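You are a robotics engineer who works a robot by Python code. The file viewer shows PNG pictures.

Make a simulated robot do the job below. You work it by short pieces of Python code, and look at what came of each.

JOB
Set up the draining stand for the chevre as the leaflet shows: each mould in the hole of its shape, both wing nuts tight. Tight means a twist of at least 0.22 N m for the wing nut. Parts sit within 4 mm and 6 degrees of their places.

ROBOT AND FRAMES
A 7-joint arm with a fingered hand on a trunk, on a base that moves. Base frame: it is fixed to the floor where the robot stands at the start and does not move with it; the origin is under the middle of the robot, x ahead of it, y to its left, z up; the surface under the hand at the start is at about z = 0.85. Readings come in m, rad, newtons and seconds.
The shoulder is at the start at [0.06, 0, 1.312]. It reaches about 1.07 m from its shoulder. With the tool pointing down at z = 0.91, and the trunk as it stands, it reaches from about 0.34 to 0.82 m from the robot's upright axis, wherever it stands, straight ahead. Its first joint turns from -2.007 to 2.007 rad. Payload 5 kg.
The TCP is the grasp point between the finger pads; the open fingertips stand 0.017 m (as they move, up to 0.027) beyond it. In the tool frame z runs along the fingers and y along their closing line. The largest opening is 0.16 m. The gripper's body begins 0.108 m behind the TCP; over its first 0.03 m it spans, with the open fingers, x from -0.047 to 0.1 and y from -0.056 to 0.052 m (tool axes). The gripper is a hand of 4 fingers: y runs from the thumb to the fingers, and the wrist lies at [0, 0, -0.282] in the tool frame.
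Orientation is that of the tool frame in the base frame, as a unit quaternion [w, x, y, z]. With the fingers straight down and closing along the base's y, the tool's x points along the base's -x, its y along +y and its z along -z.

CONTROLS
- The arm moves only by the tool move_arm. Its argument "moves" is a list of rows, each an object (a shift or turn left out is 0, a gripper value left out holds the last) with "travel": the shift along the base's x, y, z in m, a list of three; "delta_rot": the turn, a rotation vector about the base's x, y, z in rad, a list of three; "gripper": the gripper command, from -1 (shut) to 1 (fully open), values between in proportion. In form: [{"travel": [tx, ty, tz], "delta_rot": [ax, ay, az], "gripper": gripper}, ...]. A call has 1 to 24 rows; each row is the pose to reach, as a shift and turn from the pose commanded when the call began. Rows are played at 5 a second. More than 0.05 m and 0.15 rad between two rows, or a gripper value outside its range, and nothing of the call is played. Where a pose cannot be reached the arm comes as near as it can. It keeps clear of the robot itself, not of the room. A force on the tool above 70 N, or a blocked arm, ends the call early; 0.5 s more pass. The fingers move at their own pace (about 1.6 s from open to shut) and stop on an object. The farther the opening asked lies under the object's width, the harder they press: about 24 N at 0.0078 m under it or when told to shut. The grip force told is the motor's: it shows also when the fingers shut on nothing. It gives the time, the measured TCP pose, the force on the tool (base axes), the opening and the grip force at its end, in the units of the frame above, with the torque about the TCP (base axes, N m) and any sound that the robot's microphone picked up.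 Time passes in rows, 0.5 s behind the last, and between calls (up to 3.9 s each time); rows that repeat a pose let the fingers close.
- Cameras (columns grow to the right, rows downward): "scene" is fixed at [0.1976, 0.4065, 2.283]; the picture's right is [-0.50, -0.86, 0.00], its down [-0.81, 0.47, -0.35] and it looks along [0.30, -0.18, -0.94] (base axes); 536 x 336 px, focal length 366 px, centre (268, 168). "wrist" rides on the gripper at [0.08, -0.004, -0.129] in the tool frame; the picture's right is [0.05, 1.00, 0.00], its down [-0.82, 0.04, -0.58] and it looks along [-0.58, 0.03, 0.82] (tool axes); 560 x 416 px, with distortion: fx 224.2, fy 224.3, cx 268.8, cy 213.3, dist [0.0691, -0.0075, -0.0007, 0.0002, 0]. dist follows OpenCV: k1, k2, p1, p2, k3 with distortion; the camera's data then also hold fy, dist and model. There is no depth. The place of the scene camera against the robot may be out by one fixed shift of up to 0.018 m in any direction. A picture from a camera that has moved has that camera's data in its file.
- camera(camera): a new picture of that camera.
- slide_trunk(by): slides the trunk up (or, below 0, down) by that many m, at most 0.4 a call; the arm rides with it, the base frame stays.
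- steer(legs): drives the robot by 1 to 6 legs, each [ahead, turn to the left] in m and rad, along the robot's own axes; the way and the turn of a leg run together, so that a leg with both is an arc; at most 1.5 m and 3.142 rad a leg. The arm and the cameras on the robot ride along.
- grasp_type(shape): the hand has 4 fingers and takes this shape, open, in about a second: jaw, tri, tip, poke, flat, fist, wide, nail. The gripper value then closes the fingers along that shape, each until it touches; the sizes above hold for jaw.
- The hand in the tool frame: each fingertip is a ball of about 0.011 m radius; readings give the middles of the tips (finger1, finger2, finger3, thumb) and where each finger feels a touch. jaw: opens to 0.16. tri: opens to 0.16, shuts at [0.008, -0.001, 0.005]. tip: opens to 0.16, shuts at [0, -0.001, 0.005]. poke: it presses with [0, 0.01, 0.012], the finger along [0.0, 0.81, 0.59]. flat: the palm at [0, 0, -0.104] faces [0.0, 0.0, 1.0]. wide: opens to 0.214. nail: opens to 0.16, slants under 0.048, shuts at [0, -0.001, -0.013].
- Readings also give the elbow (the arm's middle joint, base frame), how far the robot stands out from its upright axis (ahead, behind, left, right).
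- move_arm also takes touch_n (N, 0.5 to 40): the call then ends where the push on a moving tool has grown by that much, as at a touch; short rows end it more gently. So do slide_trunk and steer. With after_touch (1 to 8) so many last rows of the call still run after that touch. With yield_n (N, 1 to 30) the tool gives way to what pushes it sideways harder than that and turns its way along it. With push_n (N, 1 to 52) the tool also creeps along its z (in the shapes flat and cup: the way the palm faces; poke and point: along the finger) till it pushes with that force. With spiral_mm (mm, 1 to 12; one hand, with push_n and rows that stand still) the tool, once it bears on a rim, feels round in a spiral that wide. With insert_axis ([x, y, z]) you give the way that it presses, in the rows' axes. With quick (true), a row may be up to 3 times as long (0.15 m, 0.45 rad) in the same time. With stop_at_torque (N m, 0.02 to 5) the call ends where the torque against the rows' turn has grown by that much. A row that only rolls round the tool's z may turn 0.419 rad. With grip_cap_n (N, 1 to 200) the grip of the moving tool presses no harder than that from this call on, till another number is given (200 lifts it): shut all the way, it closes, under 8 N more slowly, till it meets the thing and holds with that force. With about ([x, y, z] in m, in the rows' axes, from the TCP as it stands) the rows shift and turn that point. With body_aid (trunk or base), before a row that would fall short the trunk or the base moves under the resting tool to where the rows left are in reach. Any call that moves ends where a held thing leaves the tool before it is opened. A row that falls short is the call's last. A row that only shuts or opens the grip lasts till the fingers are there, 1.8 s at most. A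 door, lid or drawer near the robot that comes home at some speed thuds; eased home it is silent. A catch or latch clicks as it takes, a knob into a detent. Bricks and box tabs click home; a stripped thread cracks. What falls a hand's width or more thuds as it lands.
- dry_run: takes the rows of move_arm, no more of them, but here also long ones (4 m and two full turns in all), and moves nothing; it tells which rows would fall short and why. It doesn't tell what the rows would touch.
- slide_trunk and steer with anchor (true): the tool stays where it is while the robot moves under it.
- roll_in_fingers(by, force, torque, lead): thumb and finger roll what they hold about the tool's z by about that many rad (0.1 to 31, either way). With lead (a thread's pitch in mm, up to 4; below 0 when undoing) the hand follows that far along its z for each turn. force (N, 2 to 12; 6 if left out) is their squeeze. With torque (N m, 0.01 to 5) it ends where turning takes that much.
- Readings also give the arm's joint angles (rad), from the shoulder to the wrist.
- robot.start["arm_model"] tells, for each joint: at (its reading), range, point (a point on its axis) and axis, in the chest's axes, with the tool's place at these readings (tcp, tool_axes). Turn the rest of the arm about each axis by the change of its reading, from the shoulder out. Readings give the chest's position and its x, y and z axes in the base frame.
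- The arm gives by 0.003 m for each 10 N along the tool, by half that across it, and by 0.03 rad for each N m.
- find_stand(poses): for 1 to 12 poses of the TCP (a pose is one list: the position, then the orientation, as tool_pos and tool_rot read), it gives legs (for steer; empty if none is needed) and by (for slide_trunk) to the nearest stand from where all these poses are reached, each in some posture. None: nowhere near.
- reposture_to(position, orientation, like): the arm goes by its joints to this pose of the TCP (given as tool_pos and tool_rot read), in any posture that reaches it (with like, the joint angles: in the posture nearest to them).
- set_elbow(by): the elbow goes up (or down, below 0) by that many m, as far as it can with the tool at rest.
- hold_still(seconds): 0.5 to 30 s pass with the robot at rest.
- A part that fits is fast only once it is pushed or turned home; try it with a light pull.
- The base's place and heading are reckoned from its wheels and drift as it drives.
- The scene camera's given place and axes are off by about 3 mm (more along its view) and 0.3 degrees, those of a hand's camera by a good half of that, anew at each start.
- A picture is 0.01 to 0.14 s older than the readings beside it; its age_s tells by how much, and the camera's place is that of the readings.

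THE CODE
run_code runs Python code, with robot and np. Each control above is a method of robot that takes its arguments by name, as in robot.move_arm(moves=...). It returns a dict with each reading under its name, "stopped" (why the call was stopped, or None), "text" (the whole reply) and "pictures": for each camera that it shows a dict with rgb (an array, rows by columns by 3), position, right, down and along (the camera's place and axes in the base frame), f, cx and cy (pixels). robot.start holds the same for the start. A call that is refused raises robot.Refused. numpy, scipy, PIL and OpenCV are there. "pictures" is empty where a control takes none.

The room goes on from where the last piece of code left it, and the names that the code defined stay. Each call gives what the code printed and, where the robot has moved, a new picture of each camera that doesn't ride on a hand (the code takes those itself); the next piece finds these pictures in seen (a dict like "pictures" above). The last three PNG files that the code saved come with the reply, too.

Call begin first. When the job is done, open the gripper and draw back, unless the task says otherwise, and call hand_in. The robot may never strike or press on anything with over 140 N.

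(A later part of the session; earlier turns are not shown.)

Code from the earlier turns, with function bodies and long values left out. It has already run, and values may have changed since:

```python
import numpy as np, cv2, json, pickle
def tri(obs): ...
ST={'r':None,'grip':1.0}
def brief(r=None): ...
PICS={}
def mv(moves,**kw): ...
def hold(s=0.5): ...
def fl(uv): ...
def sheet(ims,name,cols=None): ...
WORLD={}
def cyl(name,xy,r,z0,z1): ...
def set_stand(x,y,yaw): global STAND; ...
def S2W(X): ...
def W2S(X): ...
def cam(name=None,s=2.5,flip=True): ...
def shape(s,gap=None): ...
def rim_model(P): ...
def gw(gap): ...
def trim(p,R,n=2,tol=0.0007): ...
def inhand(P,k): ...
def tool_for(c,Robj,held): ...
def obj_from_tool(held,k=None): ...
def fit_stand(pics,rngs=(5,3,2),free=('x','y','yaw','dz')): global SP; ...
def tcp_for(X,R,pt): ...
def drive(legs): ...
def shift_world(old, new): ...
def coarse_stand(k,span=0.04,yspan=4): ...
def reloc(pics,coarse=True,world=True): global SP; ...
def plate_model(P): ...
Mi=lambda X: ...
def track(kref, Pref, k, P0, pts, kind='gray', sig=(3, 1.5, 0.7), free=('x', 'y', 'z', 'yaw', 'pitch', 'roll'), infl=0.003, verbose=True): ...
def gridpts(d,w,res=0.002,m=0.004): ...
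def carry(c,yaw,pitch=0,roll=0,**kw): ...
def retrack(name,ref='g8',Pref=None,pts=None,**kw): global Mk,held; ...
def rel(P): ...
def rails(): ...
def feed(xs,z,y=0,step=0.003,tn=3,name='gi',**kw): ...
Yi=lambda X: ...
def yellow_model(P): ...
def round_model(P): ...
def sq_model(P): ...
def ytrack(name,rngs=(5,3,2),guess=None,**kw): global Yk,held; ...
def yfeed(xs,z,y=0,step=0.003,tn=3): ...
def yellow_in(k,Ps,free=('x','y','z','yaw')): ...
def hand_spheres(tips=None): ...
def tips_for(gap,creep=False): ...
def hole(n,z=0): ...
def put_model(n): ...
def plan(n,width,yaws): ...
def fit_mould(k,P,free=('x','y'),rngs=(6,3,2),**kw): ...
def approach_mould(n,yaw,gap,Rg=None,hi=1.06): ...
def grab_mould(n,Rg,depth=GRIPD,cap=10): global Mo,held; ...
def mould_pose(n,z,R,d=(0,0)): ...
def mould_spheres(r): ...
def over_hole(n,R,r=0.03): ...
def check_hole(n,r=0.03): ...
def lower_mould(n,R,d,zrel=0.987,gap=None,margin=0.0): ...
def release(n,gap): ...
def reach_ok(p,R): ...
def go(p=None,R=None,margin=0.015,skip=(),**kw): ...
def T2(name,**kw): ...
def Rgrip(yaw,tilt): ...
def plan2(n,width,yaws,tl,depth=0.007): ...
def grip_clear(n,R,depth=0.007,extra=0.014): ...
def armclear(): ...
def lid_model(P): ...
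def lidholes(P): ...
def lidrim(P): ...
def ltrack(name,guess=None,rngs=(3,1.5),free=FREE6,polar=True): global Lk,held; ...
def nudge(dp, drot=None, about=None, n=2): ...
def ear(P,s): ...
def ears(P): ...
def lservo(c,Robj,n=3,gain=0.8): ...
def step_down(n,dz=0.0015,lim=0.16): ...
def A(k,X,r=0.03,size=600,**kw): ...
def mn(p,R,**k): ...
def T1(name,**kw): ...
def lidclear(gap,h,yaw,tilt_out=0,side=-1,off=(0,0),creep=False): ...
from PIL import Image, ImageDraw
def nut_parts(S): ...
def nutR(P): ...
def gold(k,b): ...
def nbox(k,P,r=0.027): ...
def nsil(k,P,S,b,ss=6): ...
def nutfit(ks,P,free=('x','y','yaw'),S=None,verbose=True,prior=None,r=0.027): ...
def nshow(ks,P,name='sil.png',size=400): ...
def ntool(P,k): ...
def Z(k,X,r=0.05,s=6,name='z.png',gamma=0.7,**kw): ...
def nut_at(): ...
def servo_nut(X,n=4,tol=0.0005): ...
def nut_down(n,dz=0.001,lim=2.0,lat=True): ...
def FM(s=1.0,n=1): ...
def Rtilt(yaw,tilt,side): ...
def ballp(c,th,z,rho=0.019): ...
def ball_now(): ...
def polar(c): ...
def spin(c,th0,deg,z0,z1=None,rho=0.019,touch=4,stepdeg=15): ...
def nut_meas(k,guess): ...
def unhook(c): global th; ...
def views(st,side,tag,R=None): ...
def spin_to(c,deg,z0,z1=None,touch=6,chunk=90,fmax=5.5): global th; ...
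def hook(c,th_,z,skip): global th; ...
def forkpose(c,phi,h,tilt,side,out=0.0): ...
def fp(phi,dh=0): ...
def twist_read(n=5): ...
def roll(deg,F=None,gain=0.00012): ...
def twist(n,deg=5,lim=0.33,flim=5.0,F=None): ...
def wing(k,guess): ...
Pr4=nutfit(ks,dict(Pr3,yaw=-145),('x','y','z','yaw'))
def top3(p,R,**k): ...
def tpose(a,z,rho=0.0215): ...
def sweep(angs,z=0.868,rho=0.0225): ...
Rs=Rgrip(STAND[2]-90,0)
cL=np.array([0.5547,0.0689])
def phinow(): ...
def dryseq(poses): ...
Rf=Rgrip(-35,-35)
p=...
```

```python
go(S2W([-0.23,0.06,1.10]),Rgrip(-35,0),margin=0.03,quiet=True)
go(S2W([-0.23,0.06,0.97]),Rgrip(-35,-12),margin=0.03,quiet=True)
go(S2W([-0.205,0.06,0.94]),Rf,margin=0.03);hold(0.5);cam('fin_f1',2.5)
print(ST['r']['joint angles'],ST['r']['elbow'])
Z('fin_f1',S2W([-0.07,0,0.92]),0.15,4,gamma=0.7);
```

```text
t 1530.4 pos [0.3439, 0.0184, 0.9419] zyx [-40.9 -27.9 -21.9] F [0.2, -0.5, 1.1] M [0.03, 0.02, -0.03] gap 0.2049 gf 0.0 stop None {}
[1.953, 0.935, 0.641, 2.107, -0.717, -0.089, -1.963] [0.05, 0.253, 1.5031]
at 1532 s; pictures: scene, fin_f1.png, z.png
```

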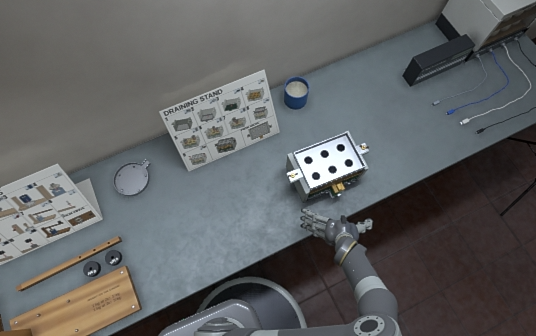

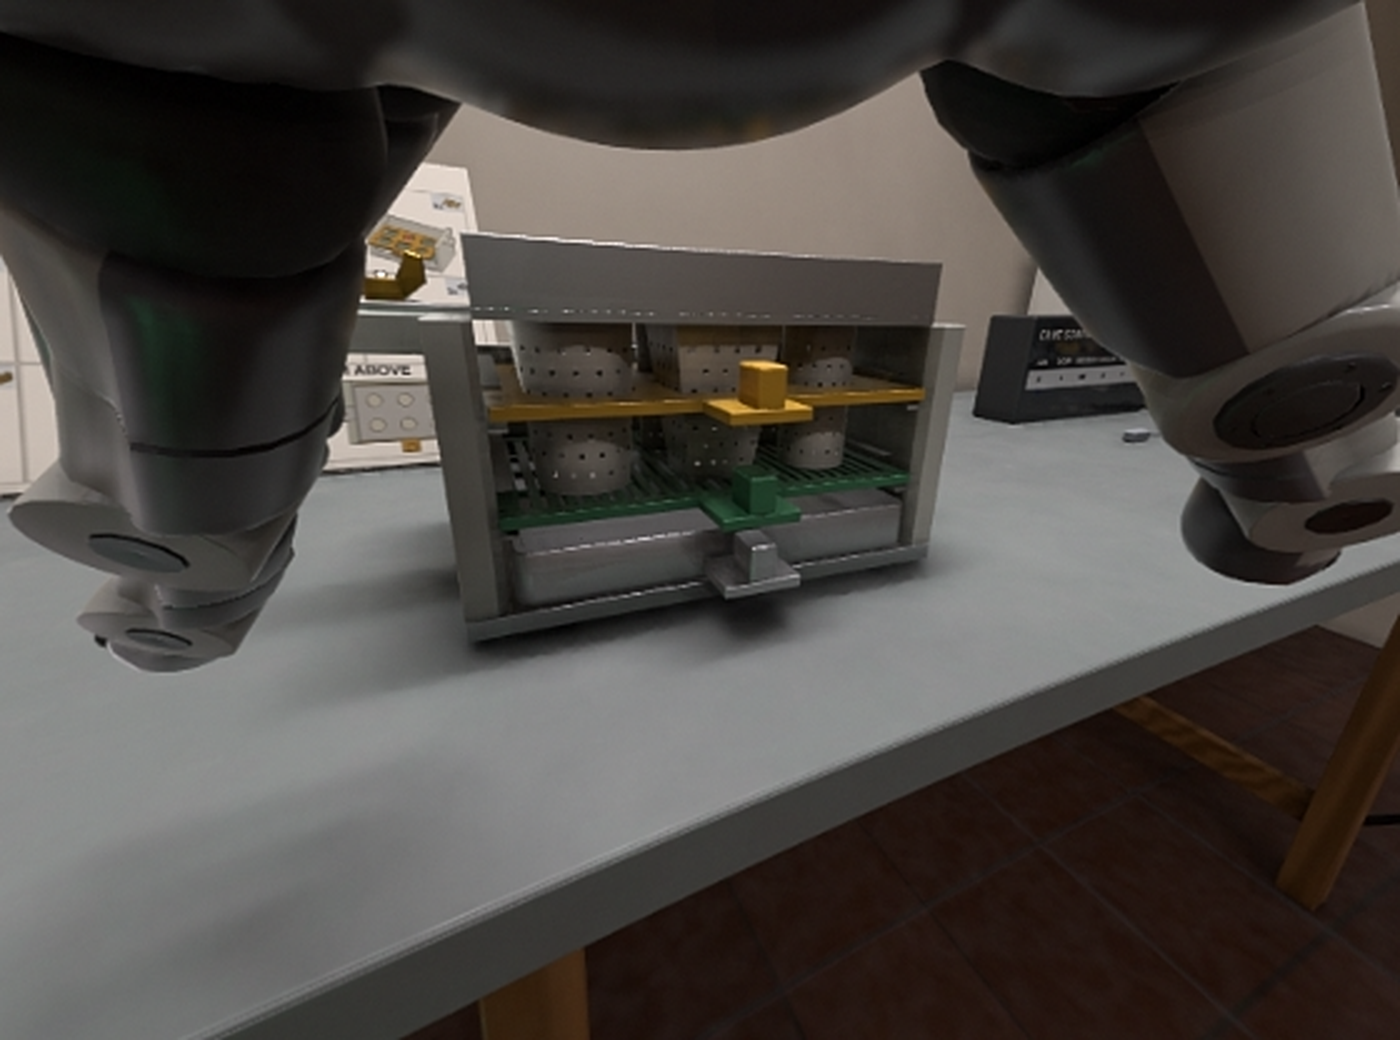

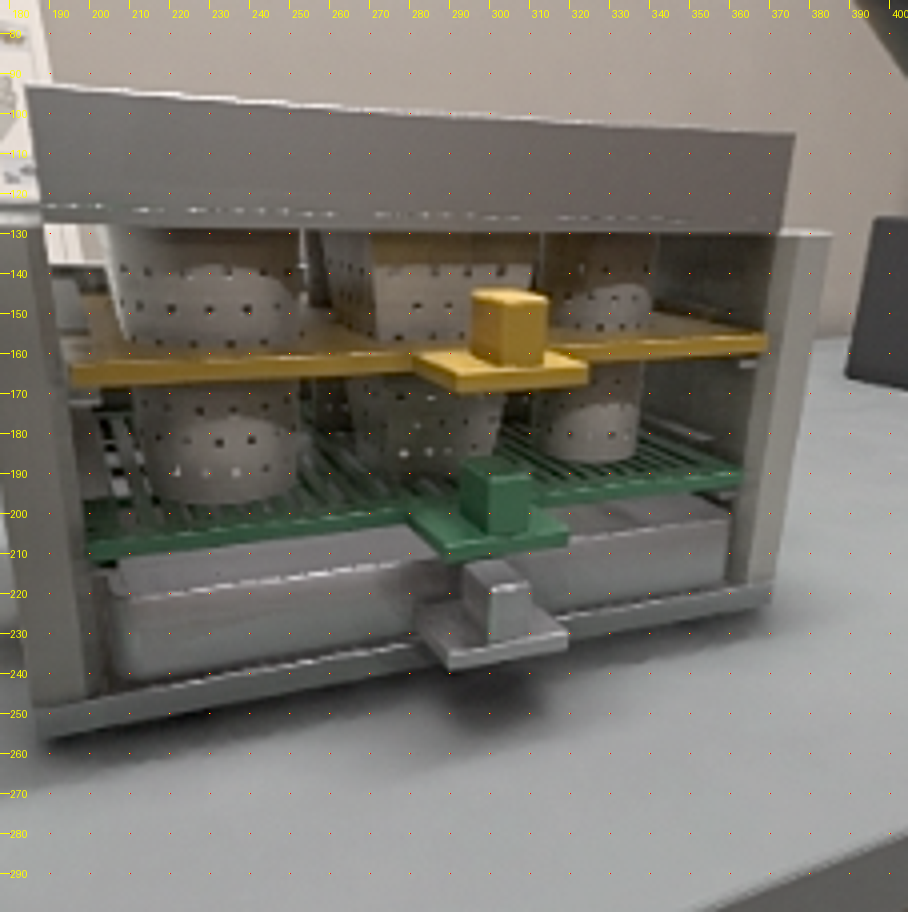

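```python
go(S2W([-0.21,0.0,0.98]),Rgrip(-30,-12),margin=0.03);hold(0.5);cam('fin_f2',0)
Z('fin_f2',S2W([-0.09,0,0.92]),0.08,7,name='z2.png',gamma=0.7)
Z('fin_f1',S2W([-0.10,0,0.91]),0.065,9,name='z1.png',gamma=0.7)
for k in ['tray','trayh','mat','math','yellow','yellowh']:
    w=WORLD[k];print(k,np.round(W2S(w[1])*1000,1),np.round(w[2]*1000,1))
```

```text
t 1535.3 pos [0.328, -0.0417, 0.982] zyx [-30.5 -10.5  -5.9] F [0.0, 0.1, 0.2] M [-0.04, 0.0, -0.03] gap 0.2049 gf 0.0 stop None {}
tray [ -4.  -0. 878.] [ 79. 110.  14.]
trayh [-100.   -0.  882.] [17. 20. 10.]
mat [ -4.    0.  907.5] [ 80.  111.    2.5]
math [-100.    0.  917.] [17. 20. 11.]
yellow [ -4.    0.  956.5] [ 80.  111.    2.5]
yellowh [-100.    0.  965.] [17. 20. 11.]
at 1537 s; pictures: scene, z2.png, z1.png
```

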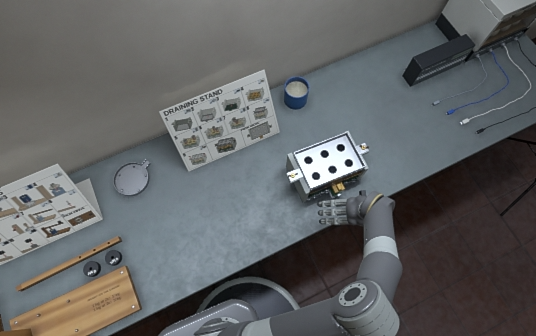

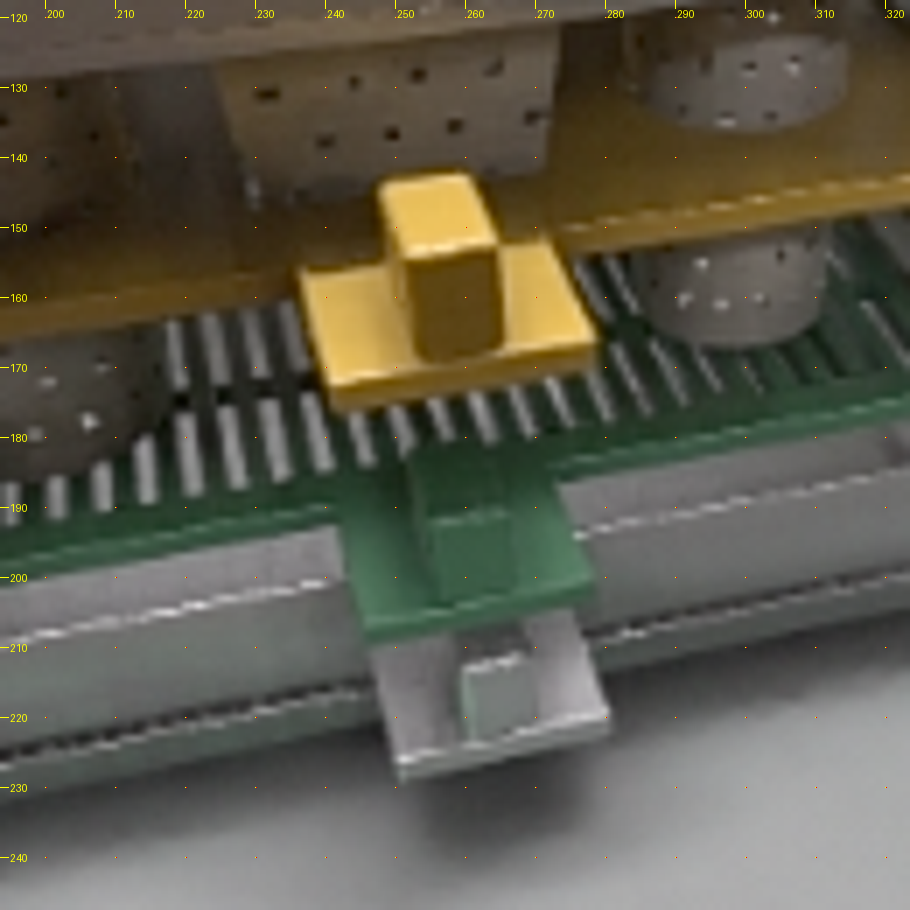

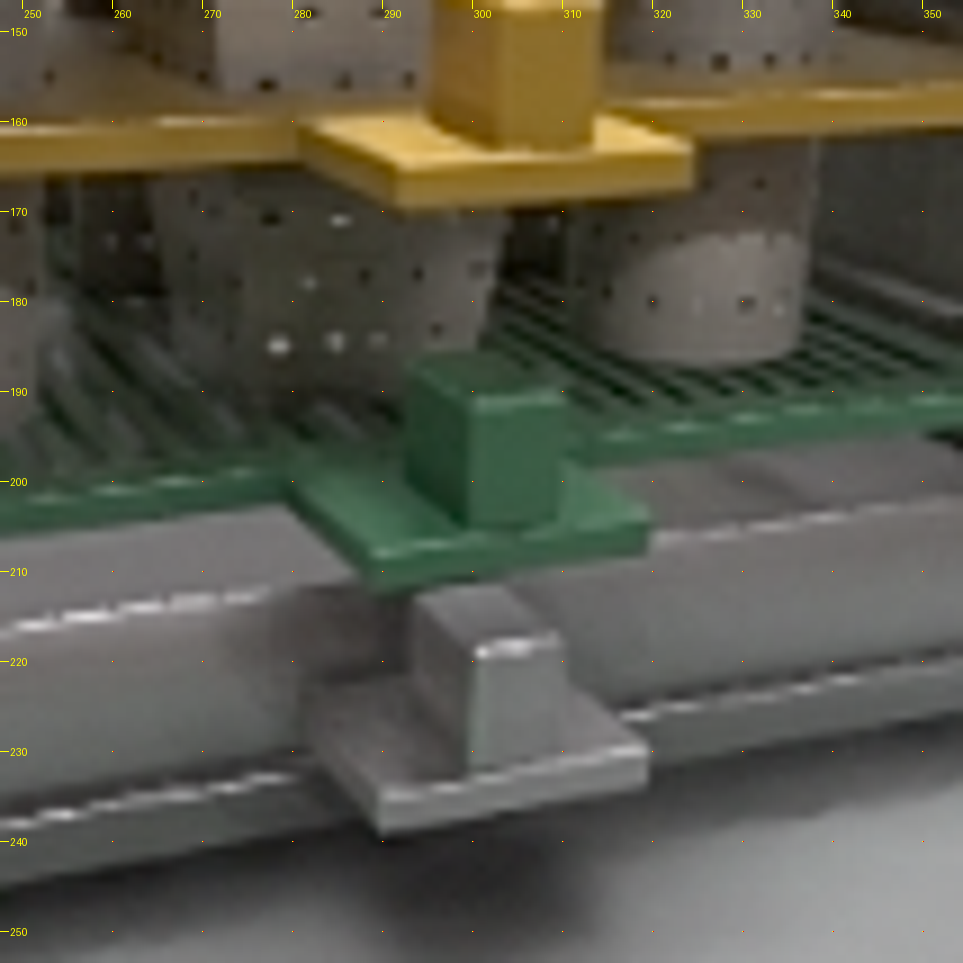

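```python
res={}
for n,a,b in [('yelL',(291.4,165.3),(240.8,172.3)),('yelR',(324.4,162.5),(278.5,165.5)),('matL',(288.7,207.9),(245.7,206.0)),('matR',(319.5,203.8),(278.3,200.0)),('trayL',(289.8,235.0),(250.4,226.3)),('trayR',(319.4,229.5),(280.5,219.3))]:
    X,r_=tri([(PICS['fin_f1'],fl(np.array(a))),(PICS['fin_f2'],fl(np.array(b)))]);res[n]=W2S(X);print(n,np.round(res[n]*1000,1),np.round(r_,1).tolist())
for n in ('yel','mat','tray'): print(n,np.round(500*(res[n+'L']+res[n+'R']),1))
print([k for k in PICS][-200:])
```

```text
yelL [-114.5   21.2  957.2] [[-0.1, -0.1], [0.1, 0.1]]
yelR [-115.5  -18.2  958.5] [[-0.0, -0.0], [0.0, 0.0]]
matL [-112.6   22.3  908.5] [[-0.1, -0.1], [0.1, 0.1]]
matR [-114.6  -16.6  909.3] [[-0.1, -0.1], [0.1, 0.1]]
trayL [-115.2   21.1  875.1] [[-0.1, -0.1], [0.1, 0.1]]
trayR [-115.5  -18.4  875.6] [[0.0, 0.0], [-0.0, -0.0]]
yel [-115.     1.5  957.8]
mat [-113.6    2.9  908.9]
tray [-115.3    1.4  875.4]
['leaf0', 'leaf1', 'leaf2', 'leaf3', 'a1', 'a2', 'a3', 'a4', 'a5', 'a6', 'b1', 'b2', 'b3', 'b4', 'c0', 'c1', 'c2', 'c3', 'c4', 'c5', 'c6', 't1', 't2', 't3', 't4', 't5', 't6', 't7', 't8', 't9', 't10', 't11', 't12', 't13', 't14', 't15', 's1', 's2', 's3', 's4', 's5', 'g1', 'g2', 'g3', 'g4', 'g5', 'g6', 'g7', 'g8', 'g9', 'g10', 'g11', 'g12', 'g13', 'gi', 's6', 'n0', 's7', 's8', 'y1', 'y2', 's9', 's10', 'y3', 'y4', 'y5', 'y6', 'y7', 'y8', 'yi', 's11', 'mA', 'mB', 'mC', 'mD', 'mE', 'mF', 'mG', 'u1', 'u2', 'u3', 's12', 's13', 'k1', 'k2', 'k3', 'k4', 's14', 's15', 's16', 's17', 's18', 's19', 'l1', 'l2', 'l3', 'l4', 'l5', 'l6', 'l7', 'l8', 'l9', 'lid_dn', 'lid_up', 'earL1', 'earL2', 'n1a', 'n1b', 'n1c', 'n1d', 'n1e', 'n1f', 'n1g', 'n1h', 'n1i', 'sR1', 'sR2', 'sR3', 'sR4', 'sR5', 'sR6', 'sR7', 'sR8', 'r1', 'r2', 'r3', 'p0', 'p1', 'p2', 'p3', 'q0', 'q1',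 'q2', 'p4', 'u0', 'f0', 'f1', 'f2', 'v0', 'v1', 'v2', 'left1', 'rl1', 'rl2', 'n2a', 'n2b', 'n2c', 'n2d', 'n2e', 'n2f', 'n2g', 'n2h', 'n2i', 'n2j', 'sL0', 'sL1', 'sL2', 'sL3', 'sL5', 'sL6', 'a0', 'b0', 'g0', 'd0', 'd1', 'd2', 'fin_top', 'fin_f1', 'fin_f2']
at 1537 s; pictures: none, as the robot has not moved
```

```python
go(S2W([-0.24,0.06,1.10]),Rgrip(-35,0),margin=0.03,quiet=True)
go([0.42,0.22,1.20],Rgrip(-35,0),margin=0.04,quiet=True)
go([0.55,0.45,1.22],Rgrip(-15,0),margin=0.04)
shape('jaw');mv([{'gripper':1}]*3);hold(1.0);brief()
s1=robot.camera(camera='scene')['pictures']['scene']['rgb'];s0=robot.start['pictures']['scene']['rgb']
sheet([Image.fromarray(s).resize((1072,672),Image.BICUBIC) for s in (s0,s1)],'cmp.png',1)
```

```text
t 1545.4 pos [0.5498, 0.4497, 1.22] zyx [-14.9   0.2   0. ] F [0.4, -0.7, -0.5] M [0.0, 0.02, 0.0] gap 0.2049 gf 0.1 stop None {}
t 1548.6 pos [0.5497, 0.4493, 1.2199] zyx [-14.9   0.2   0. ] F [-0.2, 0.7, 0.4] M [0.0, 0.05, 0.03] gap 0.1599 gf 0.2 stop None {}
at 1549 s; pictures: scene, cmp.png
```

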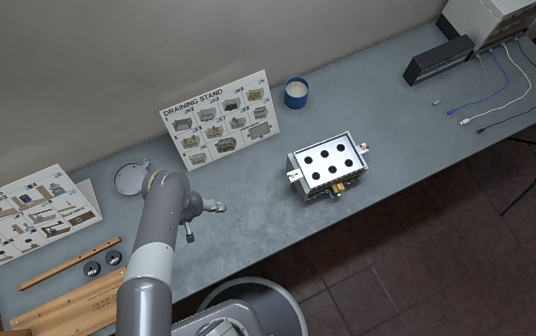

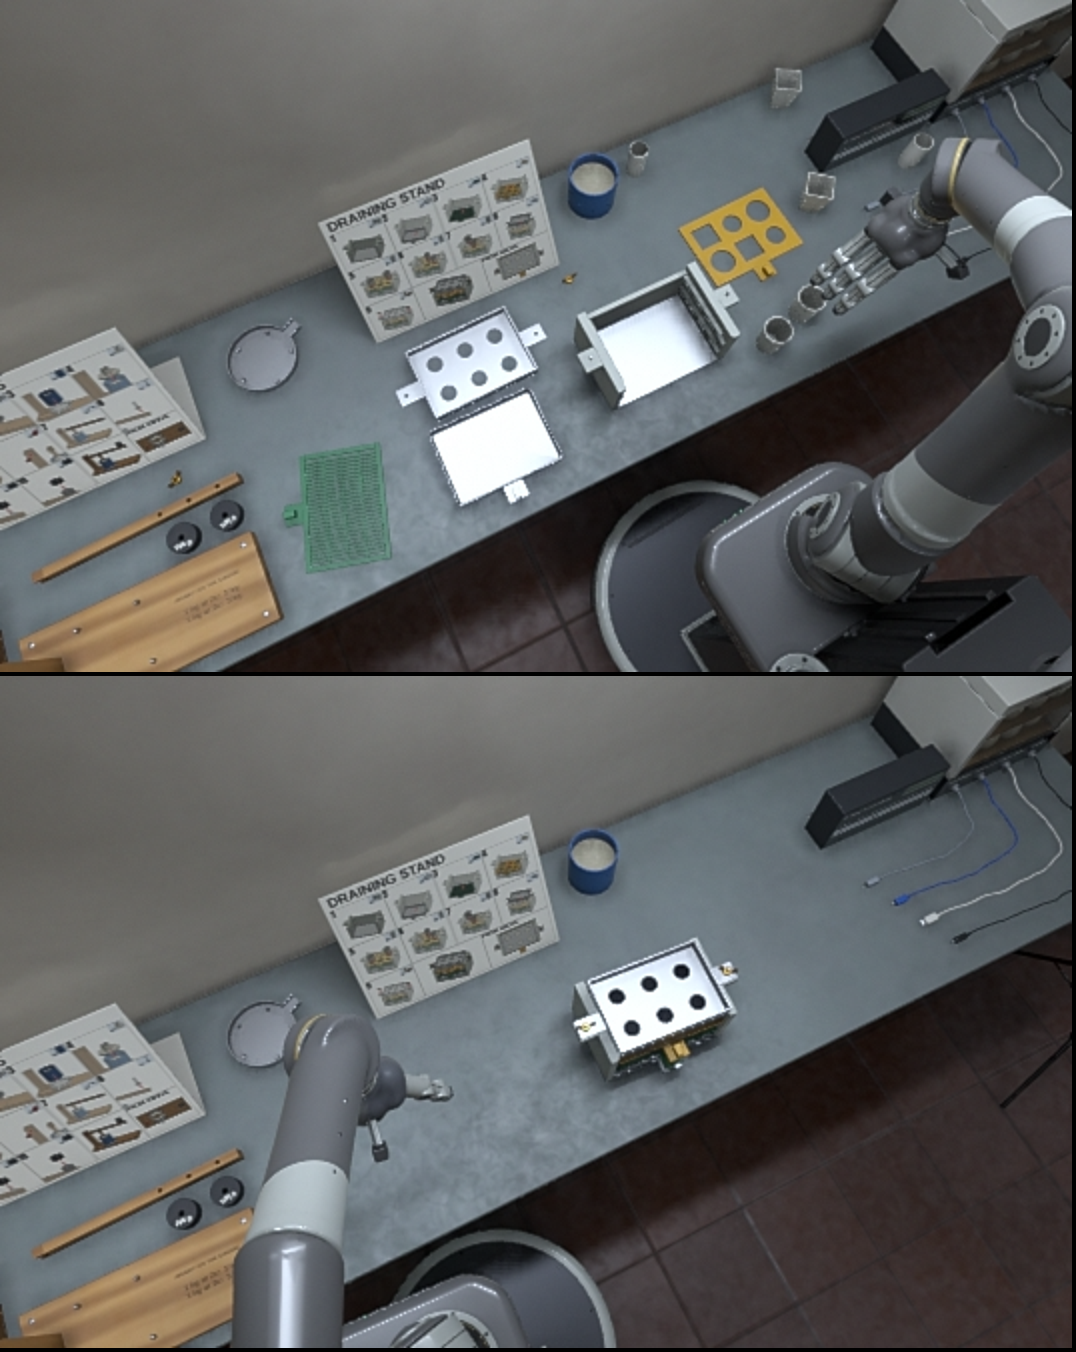

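Request:
hand_in()

```text
Handed in.
```

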